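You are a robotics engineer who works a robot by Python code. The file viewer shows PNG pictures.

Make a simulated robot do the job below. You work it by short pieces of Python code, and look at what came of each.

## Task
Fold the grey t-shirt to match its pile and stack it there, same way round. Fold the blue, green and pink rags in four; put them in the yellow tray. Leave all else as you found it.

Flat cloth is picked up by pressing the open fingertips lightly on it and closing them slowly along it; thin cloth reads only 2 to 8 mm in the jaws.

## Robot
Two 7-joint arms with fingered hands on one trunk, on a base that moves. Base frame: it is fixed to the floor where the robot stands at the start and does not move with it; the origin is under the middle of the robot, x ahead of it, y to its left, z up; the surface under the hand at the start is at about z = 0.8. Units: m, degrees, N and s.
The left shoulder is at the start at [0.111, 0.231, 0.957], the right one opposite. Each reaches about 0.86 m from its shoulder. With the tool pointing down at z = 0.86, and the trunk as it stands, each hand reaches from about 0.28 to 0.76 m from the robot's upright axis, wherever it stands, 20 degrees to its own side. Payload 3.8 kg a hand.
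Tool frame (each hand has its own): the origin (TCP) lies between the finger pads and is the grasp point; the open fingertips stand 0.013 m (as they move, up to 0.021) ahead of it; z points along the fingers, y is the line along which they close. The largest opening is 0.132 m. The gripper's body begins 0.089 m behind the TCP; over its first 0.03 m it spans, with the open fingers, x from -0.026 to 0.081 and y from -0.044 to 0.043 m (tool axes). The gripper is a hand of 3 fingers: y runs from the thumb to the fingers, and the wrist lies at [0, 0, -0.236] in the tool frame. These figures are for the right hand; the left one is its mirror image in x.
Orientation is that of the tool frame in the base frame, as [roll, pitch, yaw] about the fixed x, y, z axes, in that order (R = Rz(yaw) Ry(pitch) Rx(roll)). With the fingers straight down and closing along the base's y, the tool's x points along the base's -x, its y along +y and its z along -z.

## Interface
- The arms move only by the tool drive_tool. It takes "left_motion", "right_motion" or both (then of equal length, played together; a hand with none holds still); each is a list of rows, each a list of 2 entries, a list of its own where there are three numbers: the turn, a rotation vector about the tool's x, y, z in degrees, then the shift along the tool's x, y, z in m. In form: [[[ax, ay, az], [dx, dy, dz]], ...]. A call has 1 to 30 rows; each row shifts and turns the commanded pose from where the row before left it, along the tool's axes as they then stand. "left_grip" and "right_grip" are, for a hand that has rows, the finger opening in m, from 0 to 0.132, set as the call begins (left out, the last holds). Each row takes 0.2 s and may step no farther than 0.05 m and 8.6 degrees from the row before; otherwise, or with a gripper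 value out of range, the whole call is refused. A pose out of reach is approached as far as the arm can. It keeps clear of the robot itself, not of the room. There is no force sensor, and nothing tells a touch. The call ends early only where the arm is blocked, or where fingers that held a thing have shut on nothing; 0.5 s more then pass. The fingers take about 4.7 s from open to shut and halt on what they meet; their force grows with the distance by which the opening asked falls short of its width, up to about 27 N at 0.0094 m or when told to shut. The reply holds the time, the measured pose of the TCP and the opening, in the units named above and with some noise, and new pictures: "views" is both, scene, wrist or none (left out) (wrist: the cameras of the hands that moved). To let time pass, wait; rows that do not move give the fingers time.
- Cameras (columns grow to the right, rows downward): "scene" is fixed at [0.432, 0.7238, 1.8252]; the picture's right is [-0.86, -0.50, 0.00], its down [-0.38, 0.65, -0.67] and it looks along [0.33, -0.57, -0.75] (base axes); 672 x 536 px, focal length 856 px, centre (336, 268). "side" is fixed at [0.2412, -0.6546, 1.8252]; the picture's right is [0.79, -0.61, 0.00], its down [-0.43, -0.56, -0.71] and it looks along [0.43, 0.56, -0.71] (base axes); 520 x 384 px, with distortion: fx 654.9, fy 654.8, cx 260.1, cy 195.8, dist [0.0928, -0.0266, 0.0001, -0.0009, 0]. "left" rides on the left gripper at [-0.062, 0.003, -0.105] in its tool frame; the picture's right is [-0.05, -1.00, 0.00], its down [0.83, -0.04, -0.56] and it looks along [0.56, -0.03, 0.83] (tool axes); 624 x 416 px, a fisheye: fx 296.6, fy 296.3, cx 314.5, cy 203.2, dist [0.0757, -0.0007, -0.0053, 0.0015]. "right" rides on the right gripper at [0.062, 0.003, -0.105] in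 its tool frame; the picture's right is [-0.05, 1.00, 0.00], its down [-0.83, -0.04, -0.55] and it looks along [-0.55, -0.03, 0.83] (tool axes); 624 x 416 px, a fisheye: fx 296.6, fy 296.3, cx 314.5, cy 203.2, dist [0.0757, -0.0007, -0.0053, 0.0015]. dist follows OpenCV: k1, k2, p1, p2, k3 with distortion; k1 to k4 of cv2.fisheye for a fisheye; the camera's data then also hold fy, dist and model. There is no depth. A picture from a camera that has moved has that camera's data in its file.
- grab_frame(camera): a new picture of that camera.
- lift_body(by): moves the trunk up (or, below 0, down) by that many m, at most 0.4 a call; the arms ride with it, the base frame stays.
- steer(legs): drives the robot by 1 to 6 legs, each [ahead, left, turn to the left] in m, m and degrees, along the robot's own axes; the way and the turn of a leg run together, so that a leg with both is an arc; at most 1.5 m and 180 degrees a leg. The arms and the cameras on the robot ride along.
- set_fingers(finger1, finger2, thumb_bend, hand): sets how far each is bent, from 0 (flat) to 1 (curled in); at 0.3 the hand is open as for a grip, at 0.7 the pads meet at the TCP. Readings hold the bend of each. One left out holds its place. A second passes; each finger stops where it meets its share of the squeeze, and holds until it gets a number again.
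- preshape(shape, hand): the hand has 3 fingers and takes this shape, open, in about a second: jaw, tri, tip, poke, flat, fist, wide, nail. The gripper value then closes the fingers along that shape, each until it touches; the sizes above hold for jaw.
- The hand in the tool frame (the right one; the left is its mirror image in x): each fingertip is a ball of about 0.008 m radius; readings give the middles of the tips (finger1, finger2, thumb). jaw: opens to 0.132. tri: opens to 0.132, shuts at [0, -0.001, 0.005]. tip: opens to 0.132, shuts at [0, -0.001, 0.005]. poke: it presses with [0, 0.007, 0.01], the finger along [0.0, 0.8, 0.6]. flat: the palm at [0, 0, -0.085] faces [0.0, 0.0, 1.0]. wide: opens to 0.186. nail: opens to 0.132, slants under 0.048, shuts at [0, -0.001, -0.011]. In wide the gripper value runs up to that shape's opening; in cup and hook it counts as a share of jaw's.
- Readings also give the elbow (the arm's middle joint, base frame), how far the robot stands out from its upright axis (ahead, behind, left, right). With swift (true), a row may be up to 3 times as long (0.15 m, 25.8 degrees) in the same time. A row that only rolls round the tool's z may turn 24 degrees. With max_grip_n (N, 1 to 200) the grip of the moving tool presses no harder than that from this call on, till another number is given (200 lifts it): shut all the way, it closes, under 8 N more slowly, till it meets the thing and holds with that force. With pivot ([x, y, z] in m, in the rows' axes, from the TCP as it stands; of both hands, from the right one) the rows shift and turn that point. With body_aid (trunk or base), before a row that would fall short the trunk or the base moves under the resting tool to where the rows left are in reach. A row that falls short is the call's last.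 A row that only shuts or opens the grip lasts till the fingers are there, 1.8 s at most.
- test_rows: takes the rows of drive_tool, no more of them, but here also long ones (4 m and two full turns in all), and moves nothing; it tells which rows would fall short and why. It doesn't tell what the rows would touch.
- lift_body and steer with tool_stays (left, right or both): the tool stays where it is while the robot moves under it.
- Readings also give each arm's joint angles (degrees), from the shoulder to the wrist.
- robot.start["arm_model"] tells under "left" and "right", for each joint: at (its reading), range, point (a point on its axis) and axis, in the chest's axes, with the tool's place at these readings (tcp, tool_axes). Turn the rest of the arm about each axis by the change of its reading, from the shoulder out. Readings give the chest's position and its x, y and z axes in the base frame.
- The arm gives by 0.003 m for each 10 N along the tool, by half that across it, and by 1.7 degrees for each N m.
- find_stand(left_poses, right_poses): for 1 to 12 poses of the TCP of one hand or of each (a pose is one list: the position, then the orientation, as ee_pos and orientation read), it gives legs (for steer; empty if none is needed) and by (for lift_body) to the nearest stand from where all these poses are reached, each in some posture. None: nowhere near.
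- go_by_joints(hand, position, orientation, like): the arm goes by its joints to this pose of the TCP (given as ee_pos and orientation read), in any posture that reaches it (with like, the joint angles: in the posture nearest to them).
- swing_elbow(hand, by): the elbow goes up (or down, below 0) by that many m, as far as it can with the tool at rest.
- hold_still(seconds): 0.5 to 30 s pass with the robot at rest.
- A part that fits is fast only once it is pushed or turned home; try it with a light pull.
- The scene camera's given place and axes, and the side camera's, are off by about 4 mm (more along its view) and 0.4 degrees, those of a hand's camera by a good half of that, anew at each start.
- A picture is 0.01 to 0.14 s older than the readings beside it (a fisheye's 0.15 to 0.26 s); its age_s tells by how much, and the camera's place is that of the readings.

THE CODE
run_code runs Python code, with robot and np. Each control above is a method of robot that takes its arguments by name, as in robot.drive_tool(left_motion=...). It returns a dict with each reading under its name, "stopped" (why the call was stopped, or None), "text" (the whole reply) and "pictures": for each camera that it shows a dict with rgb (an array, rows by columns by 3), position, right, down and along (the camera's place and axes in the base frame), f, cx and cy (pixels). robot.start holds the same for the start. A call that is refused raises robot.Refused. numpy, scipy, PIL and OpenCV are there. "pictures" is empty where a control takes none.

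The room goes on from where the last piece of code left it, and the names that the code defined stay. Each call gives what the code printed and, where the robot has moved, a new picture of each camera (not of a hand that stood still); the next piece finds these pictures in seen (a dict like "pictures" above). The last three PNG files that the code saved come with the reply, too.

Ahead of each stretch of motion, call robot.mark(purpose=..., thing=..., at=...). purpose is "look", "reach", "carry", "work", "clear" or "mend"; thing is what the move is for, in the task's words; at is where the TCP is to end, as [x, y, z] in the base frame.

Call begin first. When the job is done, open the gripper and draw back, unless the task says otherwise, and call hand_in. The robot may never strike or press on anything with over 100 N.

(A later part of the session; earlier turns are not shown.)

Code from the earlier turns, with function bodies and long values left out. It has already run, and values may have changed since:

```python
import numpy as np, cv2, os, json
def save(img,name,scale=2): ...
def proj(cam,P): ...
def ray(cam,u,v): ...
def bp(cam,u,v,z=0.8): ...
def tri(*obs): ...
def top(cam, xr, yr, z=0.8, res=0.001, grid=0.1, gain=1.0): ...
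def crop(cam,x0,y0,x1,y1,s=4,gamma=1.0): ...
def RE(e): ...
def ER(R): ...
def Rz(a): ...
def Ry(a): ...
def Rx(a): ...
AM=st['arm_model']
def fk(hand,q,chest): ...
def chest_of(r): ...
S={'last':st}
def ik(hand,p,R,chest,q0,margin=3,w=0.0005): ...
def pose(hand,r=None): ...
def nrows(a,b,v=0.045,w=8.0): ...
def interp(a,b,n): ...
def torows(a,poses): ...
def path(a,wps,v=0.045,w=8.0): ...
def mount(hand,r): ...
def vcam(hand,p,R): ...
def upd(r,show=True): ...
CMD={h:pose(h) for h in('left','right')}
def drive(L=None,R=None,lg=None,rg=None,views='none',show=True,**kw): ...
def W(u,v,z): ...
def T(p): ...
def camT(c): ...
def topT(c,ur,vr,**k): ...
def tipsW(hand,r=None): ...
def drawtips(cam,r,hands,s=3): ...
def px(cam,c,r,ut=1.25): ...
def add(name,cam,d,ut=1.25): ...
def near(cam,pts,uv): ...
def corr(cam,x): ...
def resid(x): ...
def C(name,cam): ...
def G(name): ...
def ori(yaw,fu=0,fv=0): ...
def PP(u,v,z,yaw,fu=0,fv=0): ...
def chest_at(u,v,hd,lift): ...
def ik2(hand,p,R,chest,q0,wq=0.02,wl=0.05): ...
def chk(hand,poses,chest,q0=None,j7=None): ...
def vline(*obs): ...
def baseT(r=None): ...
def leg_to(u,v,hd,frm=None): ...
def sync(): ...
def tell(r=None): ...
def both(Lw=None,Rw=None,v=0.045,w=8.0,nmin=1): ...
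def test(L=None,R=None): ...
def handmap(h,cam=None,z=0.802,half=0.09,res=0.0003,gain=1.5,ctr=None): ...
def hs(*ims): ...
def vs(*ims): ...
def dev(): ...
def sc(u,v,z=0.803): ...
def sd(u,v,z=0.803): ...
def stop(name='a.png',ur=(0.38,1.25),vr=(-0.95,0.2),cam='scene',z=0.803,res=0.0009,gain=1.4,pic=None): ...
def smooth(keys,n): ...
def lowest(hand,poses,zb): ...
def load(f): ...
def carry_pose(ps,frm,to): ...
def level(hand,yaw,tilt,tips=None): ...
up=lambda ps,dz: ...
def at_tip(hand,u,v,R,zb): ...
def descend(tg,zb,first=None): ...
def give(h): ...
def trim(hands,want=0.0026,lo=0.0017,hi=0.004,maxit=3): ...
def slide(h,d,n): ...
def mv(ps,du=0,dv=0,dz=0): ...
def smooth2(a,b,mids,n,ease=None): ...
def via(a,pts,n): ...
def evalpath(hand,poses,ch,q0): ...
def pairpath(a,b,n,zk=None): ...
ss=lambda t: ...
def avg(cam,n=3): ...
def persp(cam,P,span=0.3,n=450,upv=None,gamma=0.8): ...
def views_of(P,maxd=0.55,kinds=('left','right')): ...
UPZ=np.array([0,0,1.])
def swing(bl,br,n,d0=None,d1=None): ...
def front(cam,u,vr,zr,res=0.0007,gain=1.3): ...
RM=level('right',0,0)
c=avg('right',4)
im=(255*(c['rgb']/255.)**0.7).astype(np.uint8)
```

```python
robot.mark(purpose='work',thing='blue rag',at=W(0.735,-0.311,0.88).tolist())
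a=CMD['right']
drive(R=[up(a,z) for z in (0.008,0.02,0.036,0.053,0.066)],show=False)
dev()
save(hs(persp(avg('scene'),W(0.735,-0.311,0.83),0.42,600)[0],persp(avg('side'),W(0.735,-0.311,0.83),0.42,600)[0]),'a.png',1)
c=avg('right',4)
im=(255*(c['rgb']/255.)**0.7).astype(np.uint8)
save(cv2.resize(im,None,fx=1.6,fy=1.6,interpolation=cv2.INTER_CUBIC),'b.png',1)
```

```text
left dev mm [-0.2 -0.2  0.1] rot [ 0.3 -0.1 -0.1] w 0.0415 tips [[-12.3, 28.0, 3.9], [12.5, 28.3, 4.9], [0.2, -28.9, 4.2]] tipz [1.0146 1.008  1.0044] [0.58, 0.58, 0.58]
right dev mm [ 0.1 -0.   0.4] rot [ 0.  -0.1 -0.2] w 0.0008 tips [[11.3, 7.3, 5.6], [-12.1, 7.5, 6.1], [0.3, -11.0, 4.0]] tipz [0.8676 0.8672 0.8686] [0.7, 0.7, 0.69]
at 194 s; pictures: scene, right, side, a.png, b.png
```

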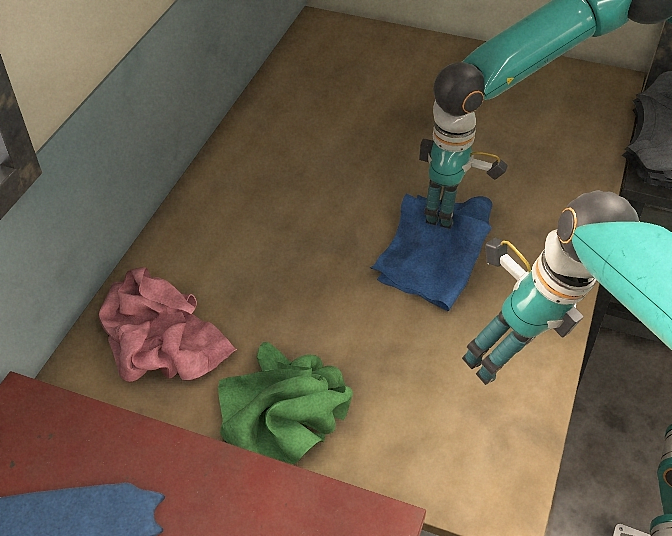

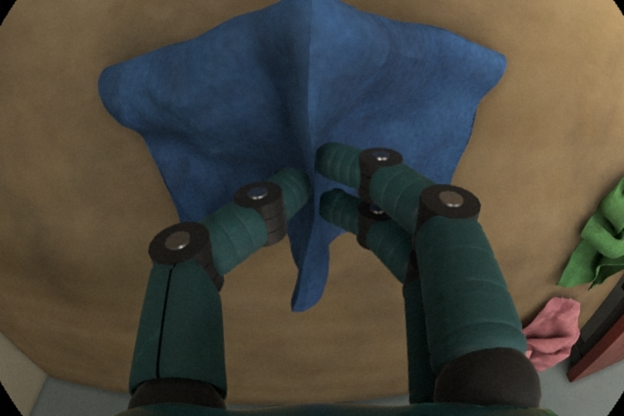

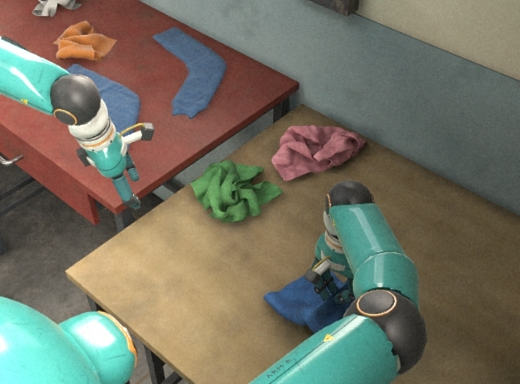

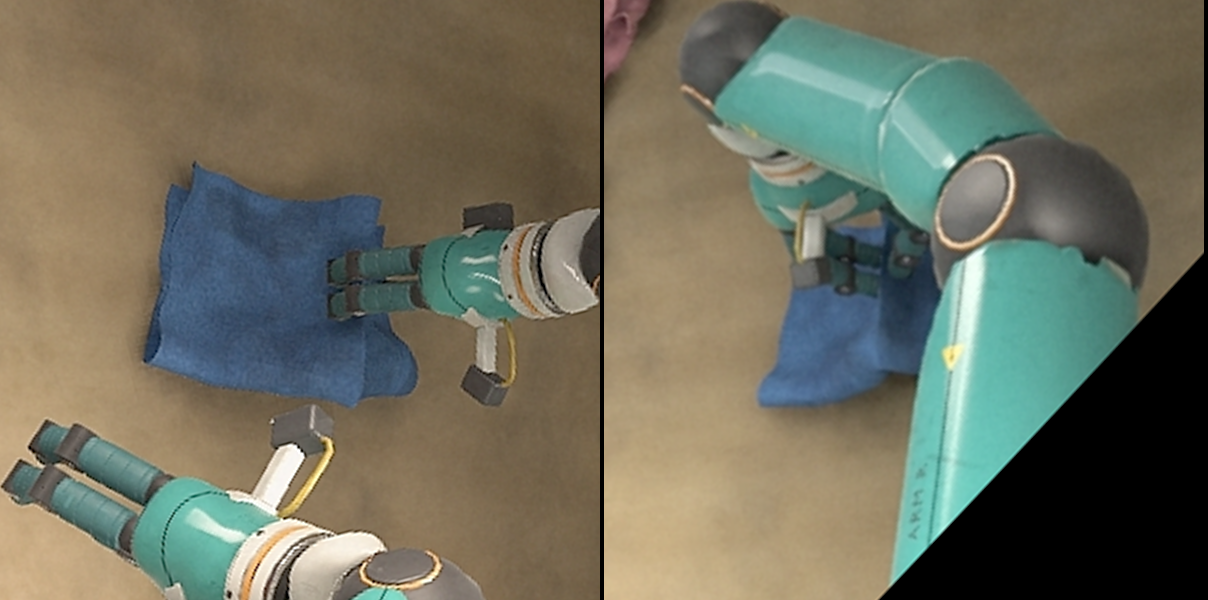

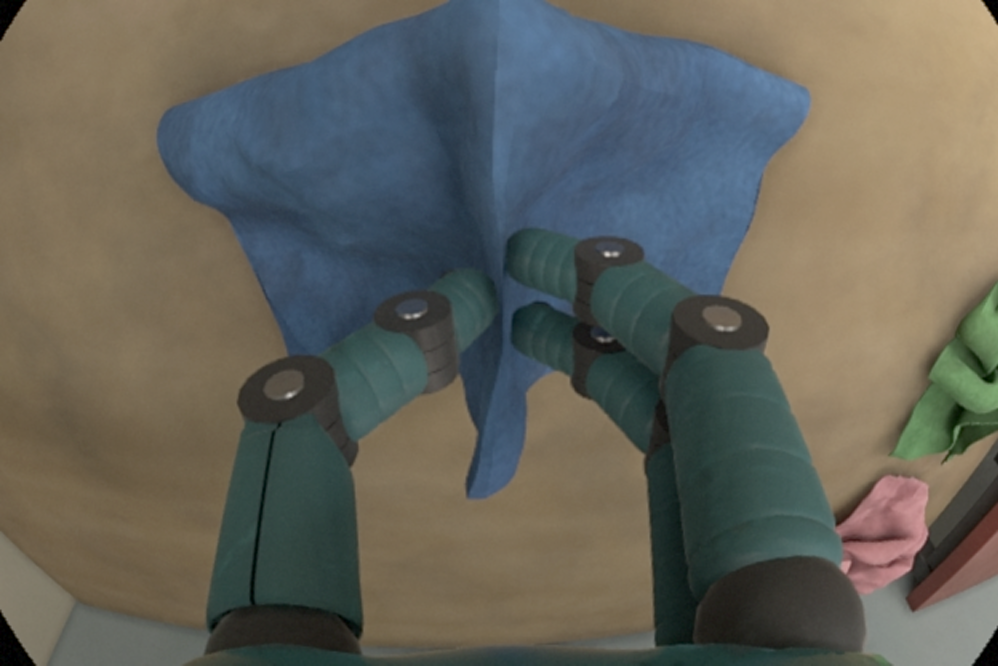

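```python
robot.mark(purpose='work',thing='blue rag',at=W(0.735,-0.311,1.02).tolist())
a=CMD['right']
drive(R=[up(a,z) for z in (0.015,0.035,0.055,0.075,0.095,0.115,0.13,0.14)],show=False)
dev()
P=W(0.735,-0.311,0.94)
save(hs(persp(avg('scene'),P,0.36,600,upv=UPZ)[0],persp(avg('side'),P,0.36,600,upv=UPZ)[0]),'a.png',1)
c=avg('right',4); cl=avg('left',4)
im=(255*(c['rgb']/255.)**0.7).astype(np.uint8); il=(255*(cl['rgb']/255.)**0.7).astype(np.uint8)
save(hs(im,il),'b.png',1)
```

```text
left dev mm [-0.2 -0.2 -0.1] rot [ 0.3 -0.1 -0.1] w 0.0415 tips [[-12.3, 28.0, 3.9], [12.5, 28.3, 4.9], [0.2, -28.9, 4.2]] tipz [1.0144 1.0078 1.0042] [0.58, 0.58, 0.58]
right dev mm [0.  0.6 0.7] rot [ 0.  -0.1 -0.3] w 0.0008 tips [[11.3, 7.3, 5.6], [-12.1, 7.5, 6.1], [0.3, -11.0, 4.0]] tipz [1.0079 1.0075 1.0089] [0.7, 0.7, 0.69]
at 197 s; pictures: scene, right, side, a.png, b.png
```

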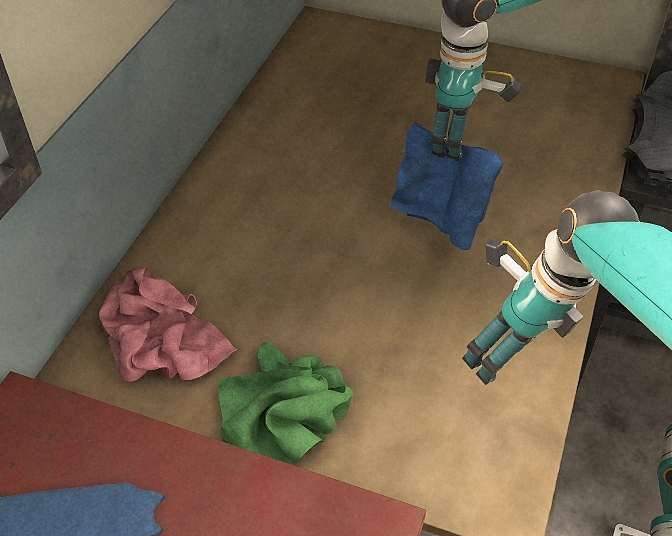

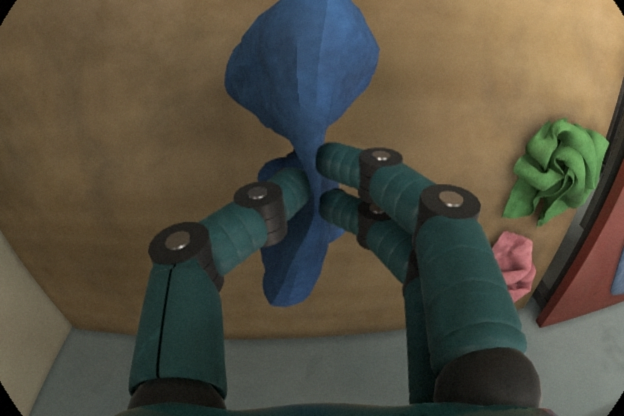

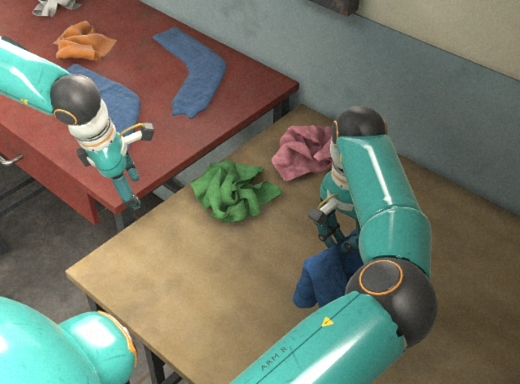

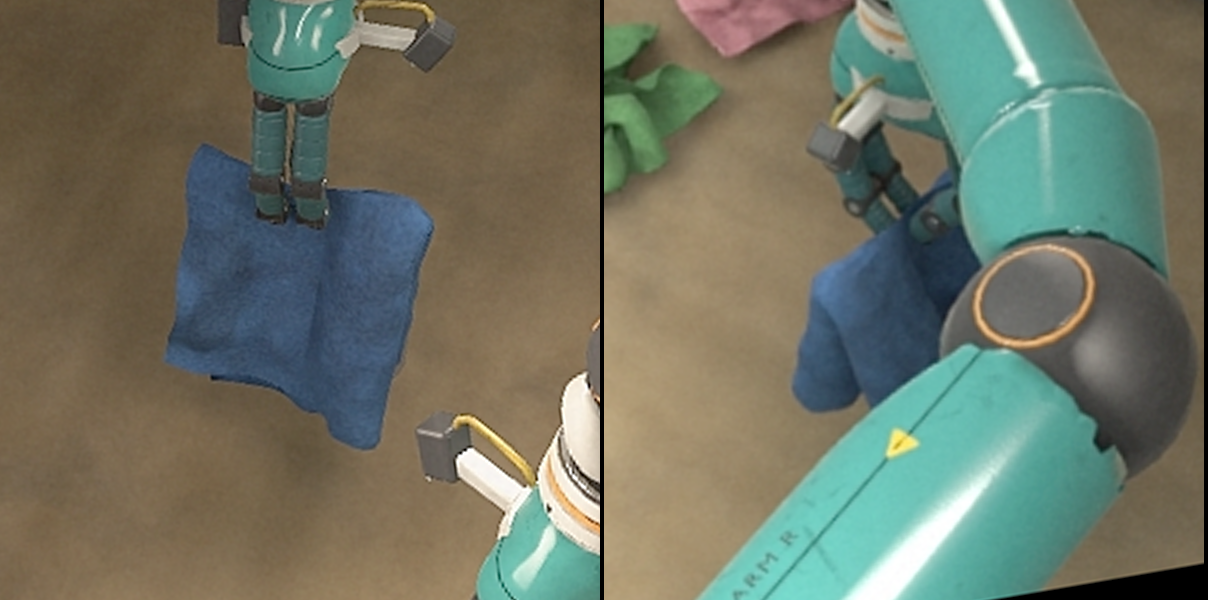

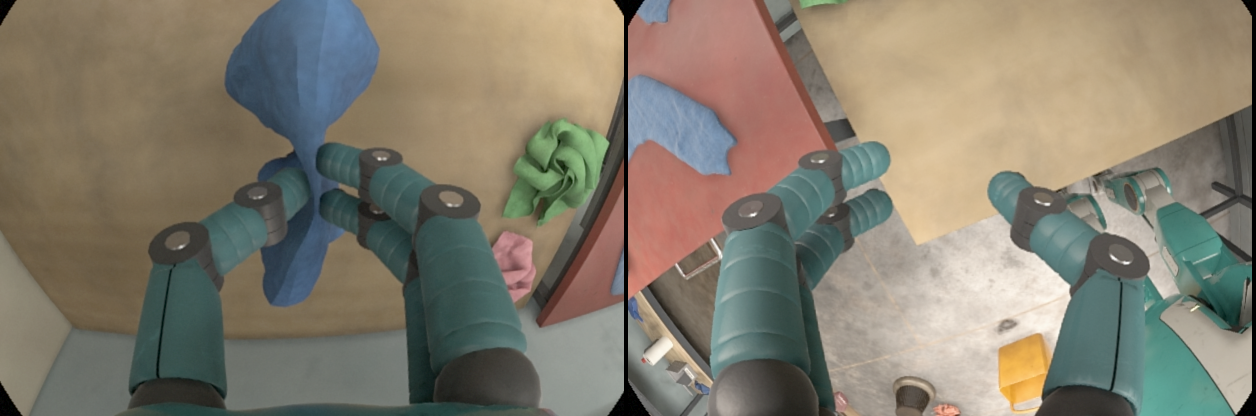

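```python
def sideview(cam,v,ur,zr,res=0.0006,gain=1.5):
    us=np.arange(ur[1],ur[0],-res); zs=np.arange(zr[1],zr[0],-res); U,Z=np.meshgrid(us,zs)
    uv=proj(camT(cam),np.stack([U,np.full_like(Z,v),Z],-1)).astype(np.float32)
    im=np.clip(cv2.remap(np.ascontiguousarray(cam['rgb']),uv[...,0],uv[...,1],cv2.INTER_CUBIC)*gain,0,255).astype(np.uint8)
    for z in np.arange(np.ceil(zr[0]/.05)*.05,zr[1],.05):
        r=int((zr[1]-z)/res); cv2.line(im,(0,r),(im.shape[1],r),(200,200,0),1); cv2.putText(im,f'{z:.2f}',(2,r-2),0,0.42,(255,255,255),1)
    for u in np.arange(np.ceil(ur[0]/.05)*.05,ur[1],.05):
        c=int((ur[1]-u)/res); cv2.line(im,(c,0),(c,im.shape[0]),(200,200,0),1); cv2.putText(im,f'{u:.2f}',(c+2,12),0,0.42,(255,255,255),1)
    return im
save(sideview(avg('scene'),-0.30,(0.58,0.9),(0.8,1.1)),'a.png',1)
q0=S['last']['right_joint angles']
print([ (a) for a in AM['right']['range']])
lay=[PP(0.012,-0.80,1.04,0,0,-25),PP(0.012,-0.80,0.96,0,0,-28),PP(0.012,-0.76,0.90,0,0,-30),PP(0.012,-0.72,0.86,0,0,-35),PP(0.012,-0.69,0.825,0,0,-35),PP(0.012,-0.61,0.835,0,0,-30)]
for b in [(0.169,-0.218,0),(0.169,-0.218,-30),(0.169,-0.218,-55),(0.1,-0.2,-55),(0.05,-0.2,-55),(0.169,-0.218,-80)]:
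    print('base',b); ch=chest_at(*b,0.23)
    chk('right',lay,ch,q0)
```

```text
[[-66.0, 170.0], [-23.0, 147.0], [-147.0, 147.0], [2.0, 144.0], [-164.0, 164.0], [-115.0, 115.0], [-172.0, 172.0]]
base (0.169, -0.218, 0)
  r [ 0.012 -0.8    1.04 ] [ -26.  137. -125.  131.  -92.  -71.   75.] err 0.000 0.0 elbow [ 0.29 -0.7   1.36] wrist [ 0.01 -0.7   1.25] 
  r [ 0.012 -0.8    0.96 ] [ -29.  127. -111.  136.  -73.  -69.   60.] err 0.000 0.0 elbow [ 0.26 -0.74  1.32] wrist [ 0.01 -0.69  1.17] 
  r [ 0.012 -0.76   0.9  ] [ -26.  116. -107.  141.  -58.  -75.   42.] err 0.000 0.0 elbow [ 0.22 -0.76  1.28] wrist [ 0.01 -0.64  1.1 ] 
  r [ 0.012 -0.72   0.86 ] [  12.   95. -146.  143.  -46.  -97.   35.] err 0.001 0.1 elbow [ 0.2  -0.78  1.17] wrist [ 0.01 -0.58  1.05] 
  r [ 0.012 -0.69   0.825] [  -7.   89. -119.  143.  -41. -100.   26.] err 0.000 0.0 elbow [ 0.16 -0.78  1.14] wrist [ 0.01 -0.55  1.02] 
  r [ 0.012 -0.61   0.835] [ -11.   73. -123.  143.  -51. -114.   21.] err 0.015 4.1 elbow [ 0.11 -0.76  1.08] wrist [-0.02 -0.49  1.03] <<<
base (0.169, -0.218, -30)
  r [ 0.012 -0.8    1.04 ] [103. 146. -90. 134. -96.  91.  72.] err 0.038 12.9 elbow [-0.17 -0.6   1.27] wrist [ 0.09 -0.74  1.26] <<<
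  r [ 0.012 -0.8    0.96 ] [  53.  146.  -90.  143. -129.   40.  106.] err 0.029 5.7 elbow [-0.1  -0.6   1.38] wrist [ 0.05 -0.7   1.14] <<<
  r [ 0.012 -0.76   0.9  ] [  57.  146. -109.  143. -154.   26.  118.] err 0.021 5.1 elbow [-0.12 -0.6   1.37] wrist [-0.   -0.68  1.11] <<<
  r [ 0.012 -0.72   0.86 ] [  86.  146. -138.  143. -163.   39.  112.] err 0.038 9.0 elbow [-0.17 -0.59  1.29] wrist [-0.   -0.65  1.05] <<<
  r [ 0.012 -0.69   0.825] [  91.  146. -146.  143. -163.   40.  110.] err 0.036 12.8 elbow [-0.18 -0.59  1.28] wrist [-0.01 -0.63  1.04] <<<
  r [ 0.012 -0.61   0.835] [  79.  146. -146.  143. -163.   22.  109.] err 0.060 20.4 elbow [-0.17 -0.58  1.31] wrist [-0.04 -0.62  1.04] <<<
base (0.169, -0.218, -55)
  r [ 0.012 -0.8    1.04 ] [ 99. 119. -81. 131. -97.  74.  73.] err 0.000 0.0 elbow [-0.25 -0.56  1.28] wrist [ 0.01 -0.7   1.25] 
  r [ 0.012 -0.8    0.96 ] [  82.  116.  -81.  135. -114.   62.   86.] err 0.000 0.0 elbow [-0.24 -0.58  1.28] wrist [ 0.01 -0.69  1.17] 
  r [ 0.012 -0.76   0.9  ] [  58.  113.  -71.  143. -134.   60.  105.] err 0.000 0.0 elbow [-0.23 -0.6   1.27] wrist [ 0.01 -0.64  1.1 ] 
  r [ 0.012 -0.72   0.86 ] [  -8.   76.   -0.  143. -149.   83.   87.] err 0.014 2.4 elbow [-0.28 -0.55  1.09] wrist [ 0.01 -0.61  1.05] <<<
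  r [ 0.012 -0.69   0.825] [ -10.   56.   -2.  143. -163.   88.   73.] err 0.020 2.3 elbow [-0.27 -0.48  0.99] wrist [ 0.01 -0.58  1.01] <<<
  r [ 0.012 -0.61   0.835] [  -5.   48.   -0.  143. -152.  104.   68.] err 0.061 12.2 elbow [-0.24 -0.48  0.95] wrist [ 0.03 -0.59  1.02] <<<
base (0.1, -0.2, -55)
  r [ 0.012 -0.8    1.04 ] [105. 105. -84. 126. -99.  79.  81.] err 0.000 0.0 elbow [-0.27 -0.61  1.28] wrist [ 0.01 -0.7   1.25] 
  r [ 0.012 -0.8    0.96 ] [  90.  102.  -84.  130. -114.   71.   92.] err 0.000 0.0 elbow [-0.27 -0.62  1.26] wrist [ 0.01 -0.69  1.17] 
  r [ 0.012 -0.76   0.9  ] [  74.   98.  -79.  137. -130.   72.  106.] err 0.000 0.0 elbow [-0.26 -0.63  1.23] wrist [ 0.01 -0.64  1.1 ] 
  r [ 0.012 -0.72   0.86 ] [  38.   86.  -48.  143. -148.   87.  109.] err 0.000 0.0 elbow [-0.27 -0.63  1.14] wrist [ 0.01 -0.58  1.05] 
  r [ 0.012 -0.69   0.825] [  15.   67.  -29.  143. -162.   97.   95.] err 0.000 0.0 elbow [-0.29 -0.57  1.02] wrist [ 0.01 -0.55  1.02] 
  r [ 0.012 -0.61   0.835] [  16.   49.  -25.  143. -162.  114.   85.] err 0.041 6.5 elbow [-0.24 -0.54  0.94] wrist [ 0.05 -0.54  1.02] <<<
base (0.05, -0.2, -55)
  r [ 0.012 -0.8    1.04 ] [110.  96. -88. 123. -99.  81.  87.] err 0.000 0.0 elbow [-0.28 -0.64  1.28] wrist [ 0.01 -0.7   1.25] 
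  r [ 0.012 -0.8    0.96 ] [  97.   93.  -88.  126. -114.   74.   97.] err 0.000 0.0 elbow [-0.27 -0.65  1.25] wrist [ 0.01 -0.69  1.17] 
  r [ 0.012 -0.76   0.9  ] [  85.   89.  -87.  134. -128.   76.  110.] err 0.000 0.0 elbow [-0.26 -0.66  1.22] wrist [ 0.01 -0.64  1.1 ] 
  r [ 0.012 -0.72   0.86 ] [  76.   81.  -88.  140. -144.   85.  123.] err 0.000 0.0 elbow [-0.25 -0.68  1.18] wrist [ 0.01 -0.58  1.05] 
  r [ 0.012 -0.69   0.825] [  72.   76.  -91.  140. -151.   89.  129.] err 0.000 0.0 elbow [-0.23 -0.68  1.14] wrist [ 0.01 -0.55  1.02] 
  r [ 0.012 -0.61   0.835] [  42.   58.  -54.  143. -150.  114.  113.] err 0.022 4.6 elbow [-0.23 -0.63  1.01] wrist [ 0.04 -0.51  1.03] <<<
base (0.169, -0.218, -80)
  r [ 0.012 -0.8    1.04 ] [113.  78. -88. 111. -98.  73.  71.] err 0.000 0.0 elbow [-0.25 -0.55  1.28] wrist [ 0.01 -0.7   1.25] 
  r [ 0.012 -0.8    0.96 ] [ 102.   76.  -89.  115. -112.   67.   80.] err 0.000 0.0 elbow [-0.25 -0.56  1.24] wrist [ 0.01 -0.69  1.17] 
  r [ 0.012 -0.76   0.9  ] [  92.   75.  -88.  124. -127.   68.   91.] err 0.000 0.0 elbow [-0.26 -0.56  1.21] wrist [ 0.01 -0.64  1.1 ] 
  r [ 0.012 -0.72   0.86 ] [  80.   73.  -87.  132. -145.   74.  102.] err 0.000 0.0 elbow [-0.27 -0.56  1.16] wrist [ 0.01 -0.58  1.05] 
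  r [ 0.012 -0.69   0.825] [  73.   70.  -86.  134. -154.   77.  105.] err 0.000 0.0 elbow [-0.27 -0.55  1.13] wrist [ 0.01 -0.55  1.02] 
  r [ 0.012 -0.61   0.835] [  24.   43.  -30.  143. -163.  107.   64.] err 0.007 1.5 elbow [-0.24 -0.41  0.92] wrist [ 0.02 -0.5   1.04] <<<
at 197 s; pictures: a.png
```

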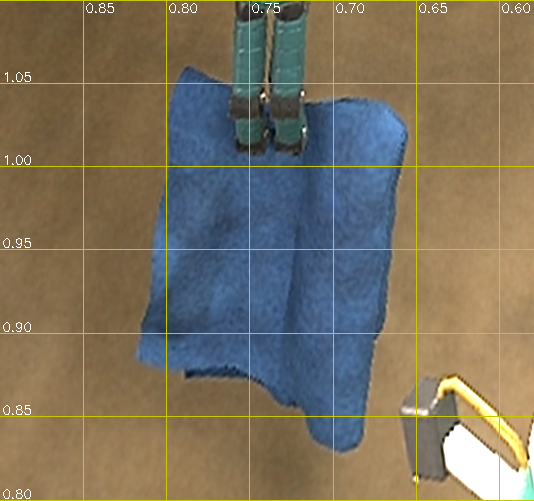

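```python
lay=[PP(0.012,-0.76,1.10,0,0,-10),PP(0.012,-0.80,1.04,0,0,-20),PP(0.012,-0.80,0.96,0,0,-28),PP(0.012,-0.76,0.90,0,0,-30),PP(0.012,-0.72,0.86,0,0,-35),PP(0.012,-0.69,0.825,0,0,-35),PP(0.012,-0.63,0.84,0,0,-25),PP(0.012,-0.60,0.92,0,0,-20)]
qs0=[100,70,-90,110,-100,75,100]
for hd in (-45,-55,-65,-75):
  for u in (0.05,0.12,0.18):
    for v in (-0.10,-0.16):
        w,el,mg=evalpath('right',lay,chest_at(u,v,hd,0.23),qs0)
        print(hd,u,v,'worst %.1f'%w,'elbow v min %.2f u %.2f..%.2f'%(el[:,1].min(),el[:,0].min(),el[:,0].max()),'marg',mg.round(0))
fs=views_of(W(0.01,-0.71,0.83),maxd=0.8); print(fs[:12])
```

```text
-45 0.05 -0.1 worst 2.9 elbow v min -0.59 u -0.28..-0.24 marg [59. 42. 63.  1. 16. 17. 54.]
-45 0.05 -0.16 worst 35.3 elbow v min -0.64 u -0.27..-0.24 marg [62. 37. 67.  1. 11.  1. 51.]
-45 0.12 -0.1 worst 14.0 elbow v min -0.56 u -0.22..-0.10 marg [62.  1. 67.  1. 11. 23. 52.]
-45 0.12 -0.16 worst 37.8 elbow v min -0.62 u -0.25..-0.19 marg [ 1. 25. 70.  1.  6. 24. 44.]
-45 0.18 -0.1 worst 17.6 elbow v min -0.54 u -0.18..-0.08 marg [75.  1. 58.  1.  1. 26. 41.]
-45 0.18 -0.16 worst 52.1 elbow v min -0.62 u -0.21..-0.04 marg [38.  1. 26.  1.  1. 25. 16.]
-55 0.05 -0.1 worst 0.0 elbow v min -0.57 u -0.27..-0.24 marg [53. 57. 57.  5. 19. 25. 58.]
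-55 0.05 -0.16 worst 14.9 elbow v min -0.64 u -0.27..-0.24 marg [52. 54. 58.  1. 15.  1. 50.]
-55 0.12 -0.1 worst 0.0 elbow v min -0.54 u -0.28..-0.22 marg [56. 45. 61.  2. 15. 24. 64.]
-55 0.12 -0.16 worst 29.9 elbow v min -0.59 u -0.26..-0.24 marg [58. 43. 64.  1. 10.  5. 60.]
-55 0.18 -0.1 worst 0.2 elbow v min -0.51 u -0.23..-0.17 marg [62. 13. 64.  1. 13. 24. 64.]
-55 0.18 -0.16 worst 24.0 elbow v min -0.55 u -0.27..-0.22 marg [ 1. 34. 68.  1.  7. 23. 60.]
-65 0.05 -0.1 worst 0.0 elbow v min -0.55 u -0.27..-0.22 marg [51. 70. 54. 13. 22. 27. 62.]
-65 0.05 -0.16 worst 0.0 elbow v min -0.61 u -0.26..-0.25 marg [49. 71. 52.  3. 18. 27. 53.]
-65 0.12 -0.1 worst 0.0 elbow v min -0.53 u -0.28..-0.21 marg [53. 57. 57.  8. 18. 26. 68.]
-65 0.12 -0.16 worst 9.4 elbow v min -0.57 u -0.27..-0.24 marg [52. 60. 58.  1. 13.  1. 61.]
-65 0.18 -0.1 worst 0.0 elbow v min -0.50 u -0.27..-0.19 marg [55. 47. 59.  6. 17. 26. 74.]
-65 0.18 -0.16 worst 15.9 elbow v min -0.54 u -0.27..-0.22 marg [55. 51. 61.  1. 11. 10. 70.]
-75 0.05 -0.1 worst 0.0 elbow v min -0.53 u -0.27..-0.20 marg [50. 76. 50. 22. 25. 27. 66.]
-75 0.05 -0.16 worst 0.0 elbow v min -0.58 u -0.27..-0.24 marg [48. 78. 48. 11. 22. 28. 57.]
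-75 0.12 -0.1 worst 0.0 elbow v min -0.51 u -0.27..-0.19 marg [51. 71. 56. 16. 21. 28. 72.]
-75 0.12 -0.16 worst 0.0 elbow v min -0.55 u -0.28..-0.23 marg [50. 71. 56.  4. 16. 28. 64.]
-75 0.18 -0.1 worst 0.0 elbow v min -0.49 u -0.27..-0.17 marg [53. 61. 58. 13. 20. 27. 78.]
-75 0.18 -0.16 worst 0.0 elbow v min -0.53 u -0.28..-0.21 marg [52. 60. 58.  1. 14. 27. 73.]
[(np.float64(0.26), 'pics/181_left.json', 'left'), (np.float64(0.26), 'pics/182_right.json', 'right'), (np.float64(0.5), 'pics/012_right.json', 'right'), (np.float64(0.57), 'pics/195_left.json', 'left')]
at 197 s; pictures: none, as the robot has not moved
```

```python
cl=avg('left',3)
im=topT(cl,(-0.9,0.7),(-0.5,1.3),z=0.0,res=0.002,gain=1.2,grid=0.1)
save(im,'a.png',1)
for f in ['pics/012_right.json','pics/195_left.json']:
    c=load(f); print(f,T(np.array(c['position'])))
ims=[topT(C('right',load('pics/012_right.json')),(-0.2,0.3),(-0.95,-0.45),z=0.867,res=0.001,gain=1.3,grid=0.05)]
save(hs(*ims),'b.png',1)
```

```text
pics/012_right.json [ 0.299707   -0.55361218  1.1997    ]
pics/195_left.json [ 0.32764832 -0.37293697  1.1673    ]
at 197 s; pictures: a.png, b.png
```

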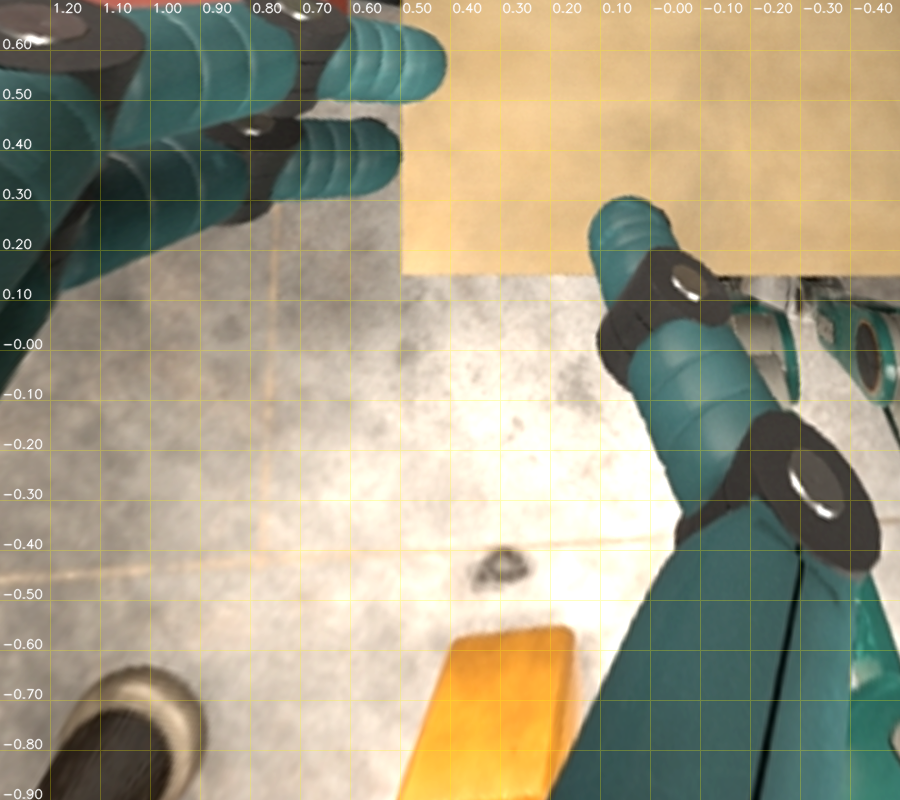

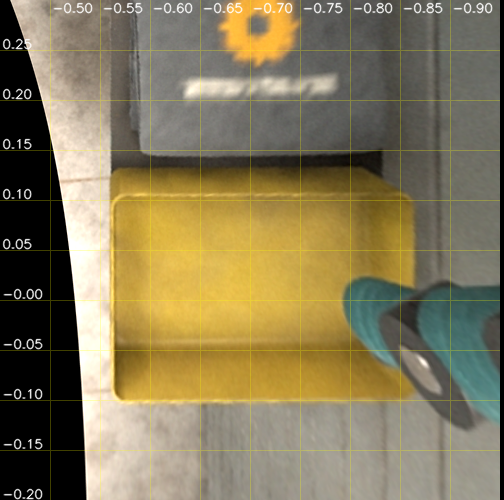

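```python
B1=(0.11,-0.09,-68)
above=PP(0.010,-0.70,1.11,0,0,-5)
pre=carry_pose(above,baseT(),B1); print(T(pre[0]))
R_=smooth2(CMD['right'],pre,[(0.73,-0.40,1.085)],10)
if test(R=R_):
    robot.mark(purpose='carry',thing='blue rag',at=above[0].tolist())
    drive(R=R_,show=False)
    r=robot.steer(legs=[leg_to(*B1)]); upd(r,False); sync(); tell()
    c=avg('right',3); cl=avg('left',3)
    save(hs((255*(c['rgb']/255.)**0.7).astype(np.uint8),(255*(cl['rgb']/255.)**0.7).astype(np.uint8)),'a.png',1)
    save(hs(topT(c,(-0.2,0.3),(-0.95,-0.45),z=0.867,res=0.001,gain=1.3,grid=0.05),topT(c,(-0.2,0.3),(-0.95,-0.45),z=0.803,res=0.001,gain=1.3,grid=0.05)),'b.png',1)
```

```text
[ 0.69887662 -0.53584953  1.11      ]
every row is in reach
base T [  0.115  -0.091 -68.7  ] out [0.58, 0.28, 0.55, 0.53] stopped None t 202.8 chest z 1.176
  l [ 0.4936 -0.3832  1.0195] z [ 0.09 -0.24 -0.97] y [ 0.98 -0.14  0.13] w 0.0415 elb [ 0.62 -0.09  1.36] q [135, 82, -124, 128, -85, 59, -55]
  r [ 0.008  -0.6967  1.1097] z [-0.   -0.08 -1.  ] y [ 0.01  1.   -0.08] w 0.0008 elb [-0.22 -0.48  1.31] q [110, 73, -85, 83, -75, 93, 55]
at 203 s; pictures: scene, right, left, side, a.png, b.png
```

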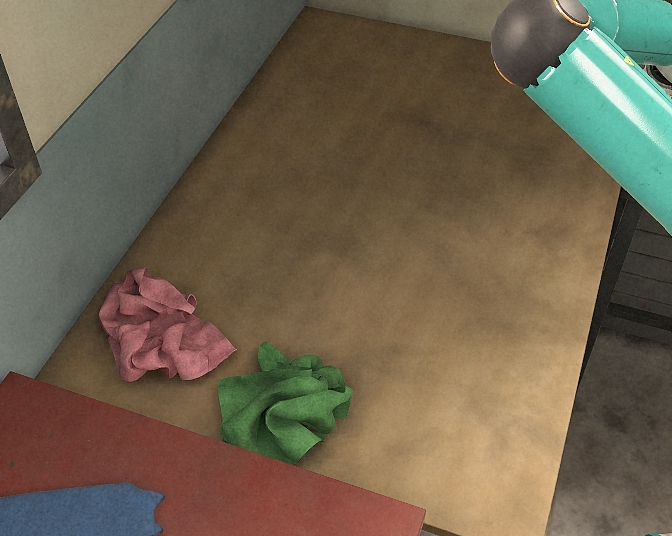

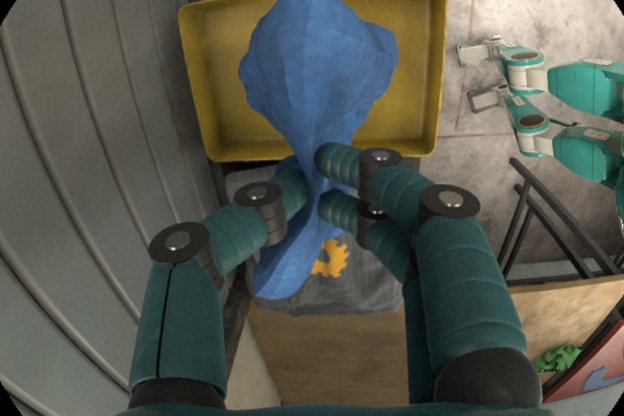

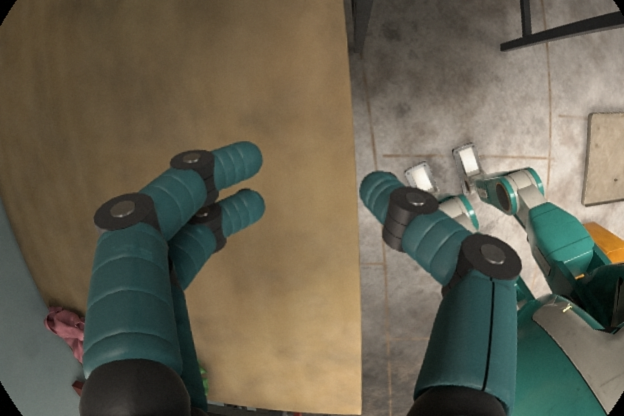

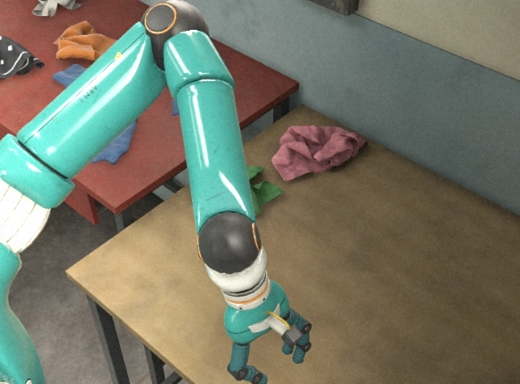

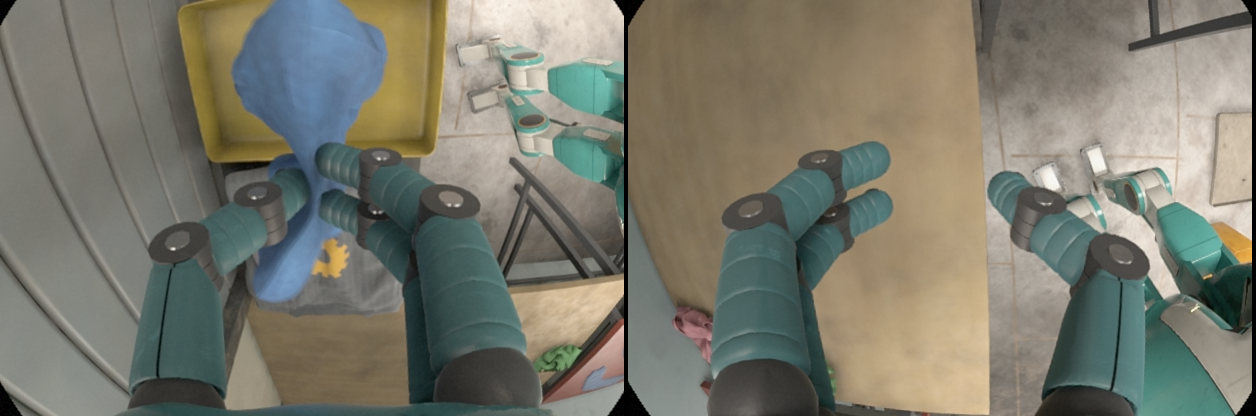

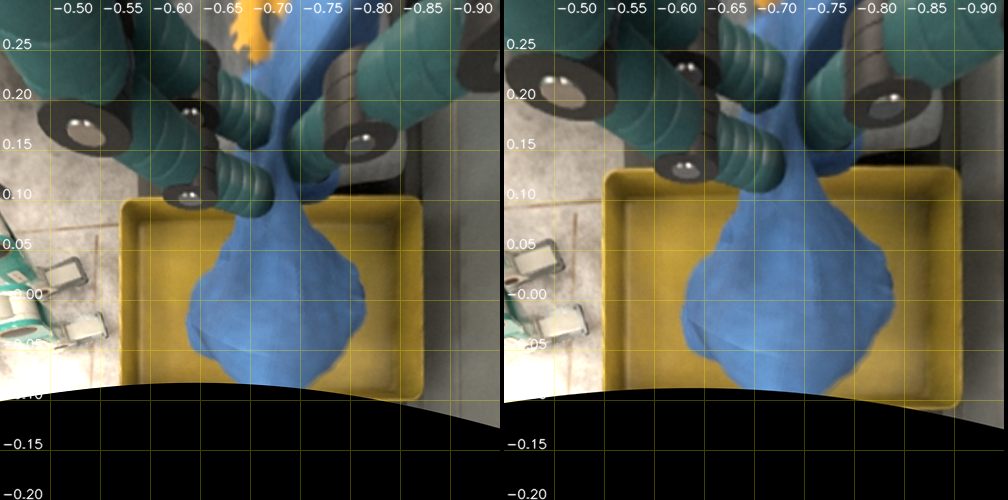

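```python
keys=[(0.008,-0.697,1.11,0,0,-5),(0.003,-0.755,1.07,0,0,-12),(0.002,-0.785,1.02,0,0,-19),(0.002,-0.798,0.975,0,0,-25),(0.002,-0.795,0.948,0,0,-28),(0.002,-0.772,0.926,0,0,-30)]
R_=smooth(keys,10)
if test(R=R_):
    robot.mark(purpose='carry',thing='blue rag',at=W(0.002,-0.675,0.832).tolist())
    drive(R=R_,show=False); tell()
    c=avg('right',3)
    save(cv2.resize((255*(c['rgb']/255.)**0.7).astype(np.uint8),None,fx=1.6,fy=1.6,interpolation=cv2.INTER_CUBIC),'a.png',1)
    save(topT(c,(-0.12,0.2),(-0.92,-0.55),z=0.805,res=0.0006,gain=1.4,grid=0.05),'b.png',1)
```

```text
every row is in reach
base T [  0.115  -0.091 -68.7  ] out [0.63, 0.28, 0.55, 0.55] stopped None t 207.6 chest z 1.1768
  l [ 0.4938 -0.3823  1.0198] z [ 0.09 -0.24 -0.97] y [ 0.98 -0.14  0.12] w 0.0415 elb [ 0.62 -0.09  1.36] q [135, 82, -124, 128, -85, 58, -55]
  r [ 0.0023 -0.7706  0.9267] z [ 0.   -0.5  -0.87] y [ 0.    0.87 -0.5 ] w 0.001 elb [-0.23 -0.5   1.23] q [92, 72, -94, 95, -113, 58, 76]
at 208 s; pictures: scene, right, side, a.png, b.png
```

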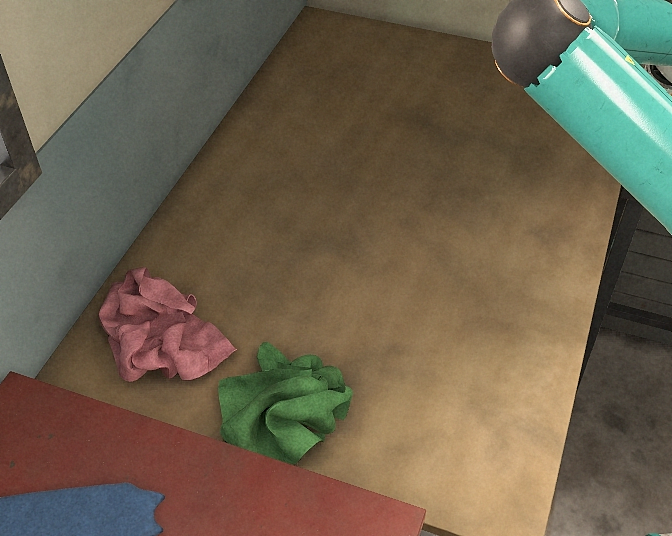

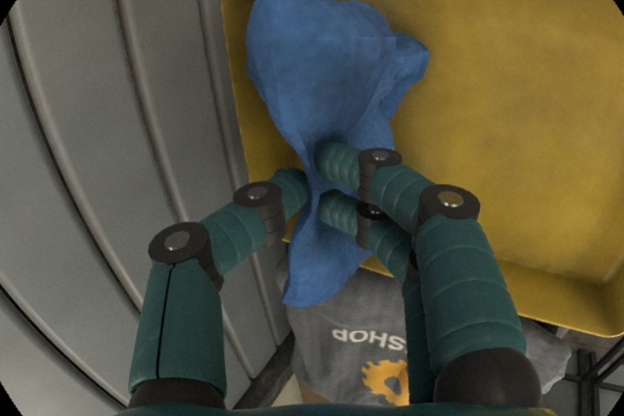

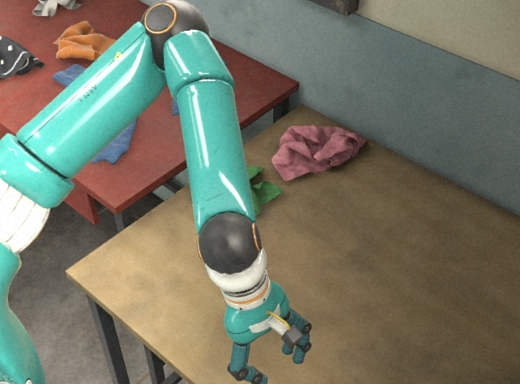

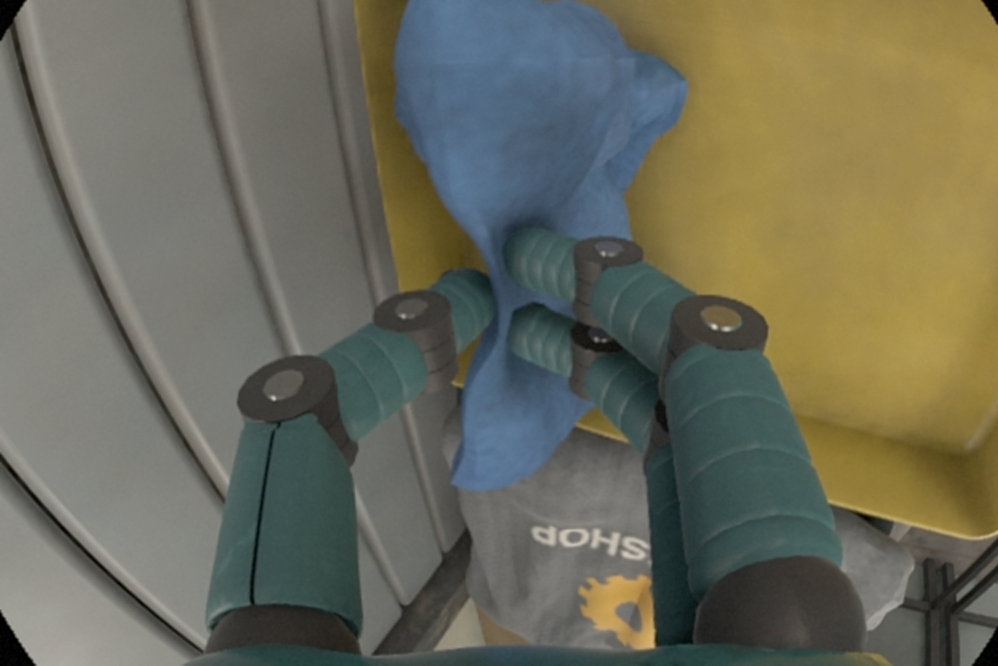

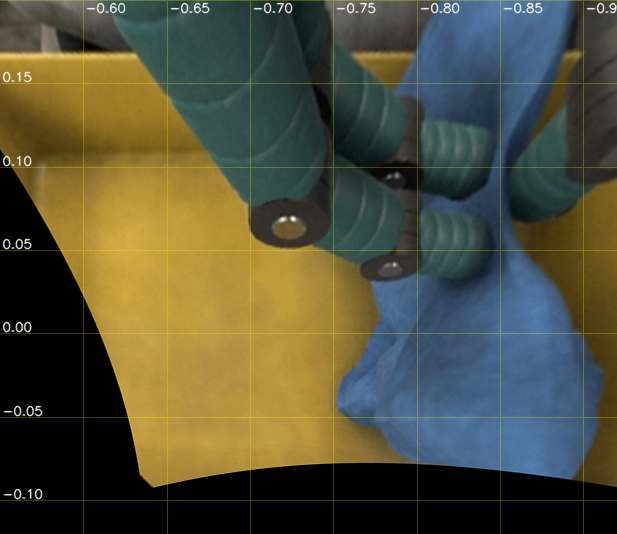

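```python
keys=[(0.002,-0.772,0.926,0,0,-30),(0.002,-0.735,0.919,0,0,-33),(0.002,-0.70,0.903,0,0,-36),(0.002,-0.675,0.885,0,0,-38)]
R_=smooth(keys,5)
drive(R=R_,show=False); tell()
c=avg('right',3)
save(cv2.resize((255*(c['rgb']/255.)**0.7).astype(np.uint8),None,fx=1.6,fy=1.6,interpolation=cv2.INTER_CUBIC),'a.png',1)
save(topT(c,(-0.12,0.2),(-0.92,-0.55),z=0.805,res=0.0006,gain=1.4,grid=0.05),'b.png',1)
```

```text
base T [  0.115  -0.091 -68.7  ] out [0.53, 0.28, 0.55, 0.57] stopped None t 209.5 chest z 1.1757
  l [ 0.4939 -0.3826  1.0199] z [ 0.09 -0.24 -0.97] y [ 0.98 -0.14  0.12] w 0.0415 elb [ 0.62 -0.09  1.36] q [135, 82, -124, 128, -85, 59, -55]
  r [ 0.0032 -0.6741  0.8856] z [ 0.   -0.62 -0.79] y [ 0.    0.79 -0.62] w 0.001 elb [-0.26 -0.49  1.21] q [86, 76, -96, 122, -141, 67, 106]
at 210 s; pictures: scene, right, side, a.png, b.png
```

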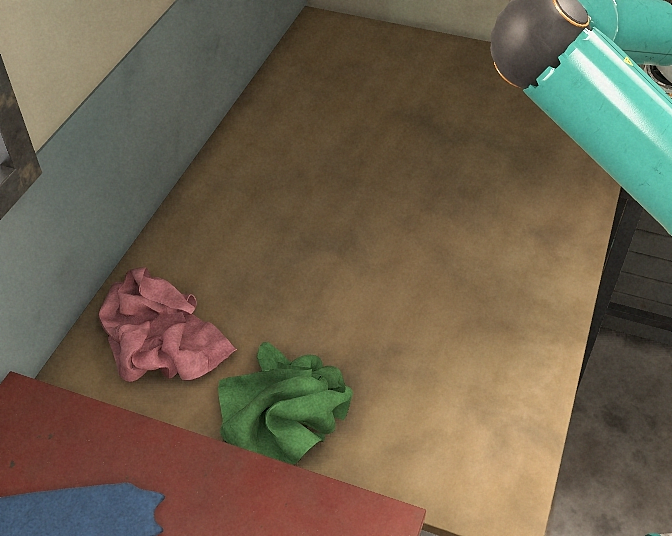

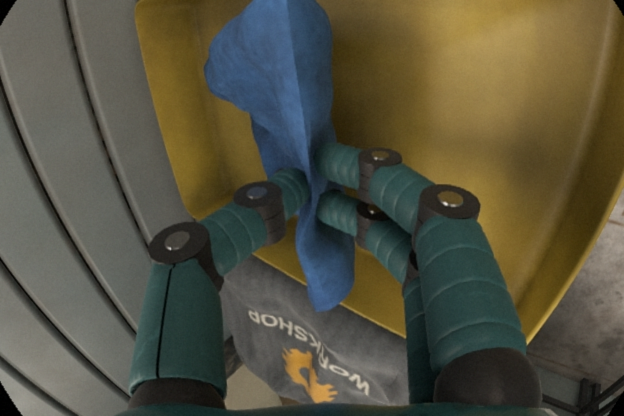

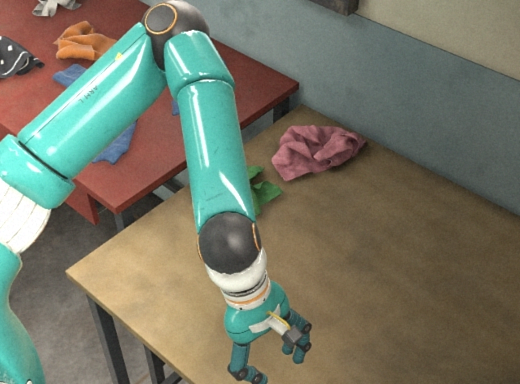

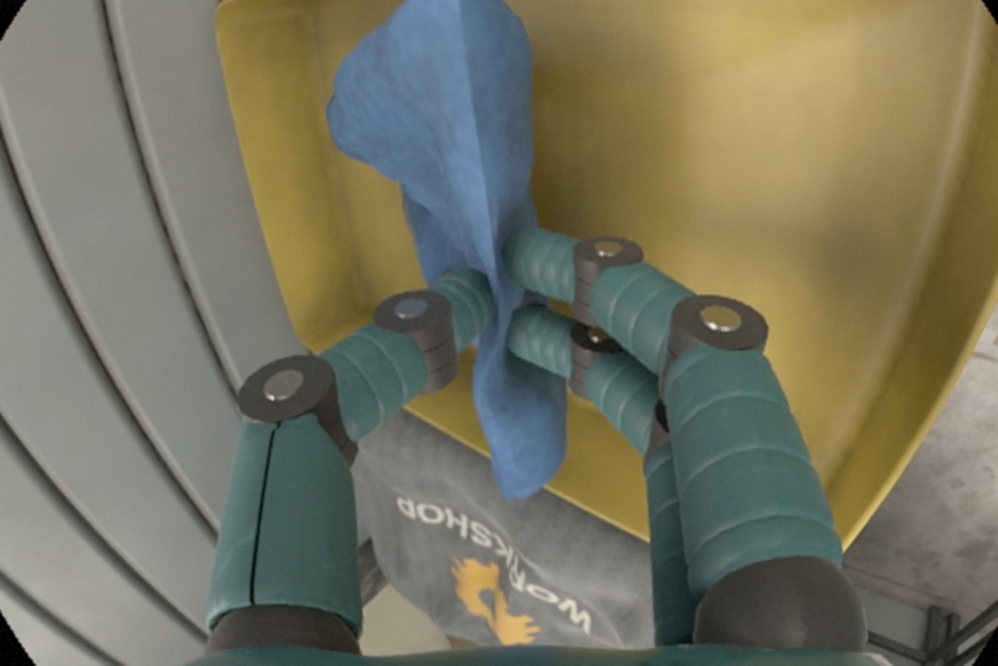

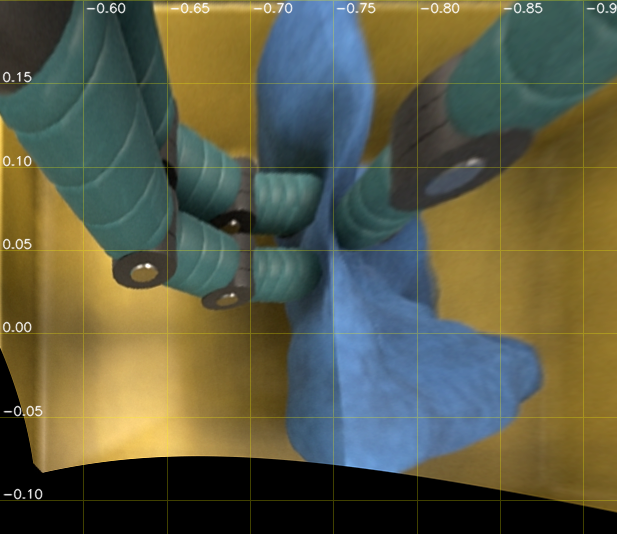

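```python
def toolpt(cam,h,px,py,x):
    p,R=pose(h); a=bp(cam,px,py,0.0) if False else None
    # ray by search on the tool plane x
    from scipy.optimize import least_squares
    f=lambda q: proj(cam,p+R@np.array([x,q[0],q[1]]))-np.array([px,py])
    return least_squares(f,[0,-0.02]).x
c=G('right')
for nm,(px,py,x) in dict(k1=(378,157,0.021),k2=(450,200,0.022),k2out=(480,205,0.02),base=(520,360,0.02),baseout=(538,400,0.02),t1=(258,193,0.01),t2=(177,241,0.011),t2out=(149,245,0.01)).items():
    print(nm,toolpt(c,'right',px,py,x).round(4))
cl=G('left')
for nm,(px,py,x) in dict(k1=(191,159,-0.021),k2=(123,208,-0.022),k2out=(94,212,-0.02),baseout=(82,400,-0.02)).items():
    print('L open.04',nm,toolpt(cl,'left',px,py,x).round(4))
```

```text
k1 [ 0.0215 -0.0141]
k2 [ 0.0352 -0.0436]
k2out [ 0.0445 -0.0437]
base [ 0.0325 -0.087 ]
baseout [ 0.0326 -0.094 ]
t1 [-0.0205 -0.0156]
t2 [-0.0407 -0.0424]
t2out [-0.0506 -0.0429]
L open.04 k1 [ 0.0399 -0.0214]
L open.04 k2 [ 0.0473 -0.0509]
L open.04 k2out [ 0.0575 -0.0508]
L open.04 baseout [ 0.0331 -0.0947]
at 210 s; pictures: none, as the robot has not moved
```

```python
keys=[(0.002,-0.675,0.885,0,0,-38),(0.002,-0.664,0.862,0,0,-34),(0.002,-0.660,0.836,0,0,-28)]
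drive(R=smooth(keys,4),show=False); dev()
robot.mark(purpose='clear',thing='blue rag',at=W(0.002,-0.64,0.98).tolist())
drive(R=[CMD['right']]*2,rg=0.028,show=False); dev()
c=avg('right',3)
save(cv2.resize((255*(c['rgb']/255.)**0.7).astype(np.uint8),None,fx=1.6,fy=1.6,interpolation=cv2.INTER_CUBIC),'a.png',1)
```

```text
left dev mm [0.3 0.9 0.1] rot [ 0.1 -0.1 -0. ] w 0.0415 tips [[-12.3, 28.0, 3.9], [12.5, 28.3, 4.9], [0.2, -28.9, 4.2]] tipz [1.0141 1.0075 1.0039] [0.58, 0.58, 0.58]
right dev mm [ 0.5  1.  -0.3] rot [ 0.  -0.1  0.2] w 0.001 tips [[11.6, 7.1, 5.0], [-11.5, 7.0, 5.1], [0.3, -11.0, 4.0]] tipz [0.8199 0.82   0.8293] [0.7, 0.71, 0.69]
left dev mm [0.3 0.8 0.2] rot [ 0.1 -0.1 -0. ] w 0.0415 tips [[-12.3, 28.0, 3.9], [12.5, 28.3, 4.9], [0.2, -28.9, 4.2]] tipz [1.0142 1.0076 1.004 ] [0.58, 0.58, 0.58]
right dev mm [0.3 0.7 0.2] rot [ 0.1 -0.1  0.2] w 0.0285 tips [[11.4, 22.0, 4.9], [-12.6, 22.2, 5.0], [0.3, -22.5, 3.8]] tipz [0.8135 0.8134 0.8354] [0.61, 0.62, 0.61]
at 212 s; pictures: scene, right, side, a.png
```

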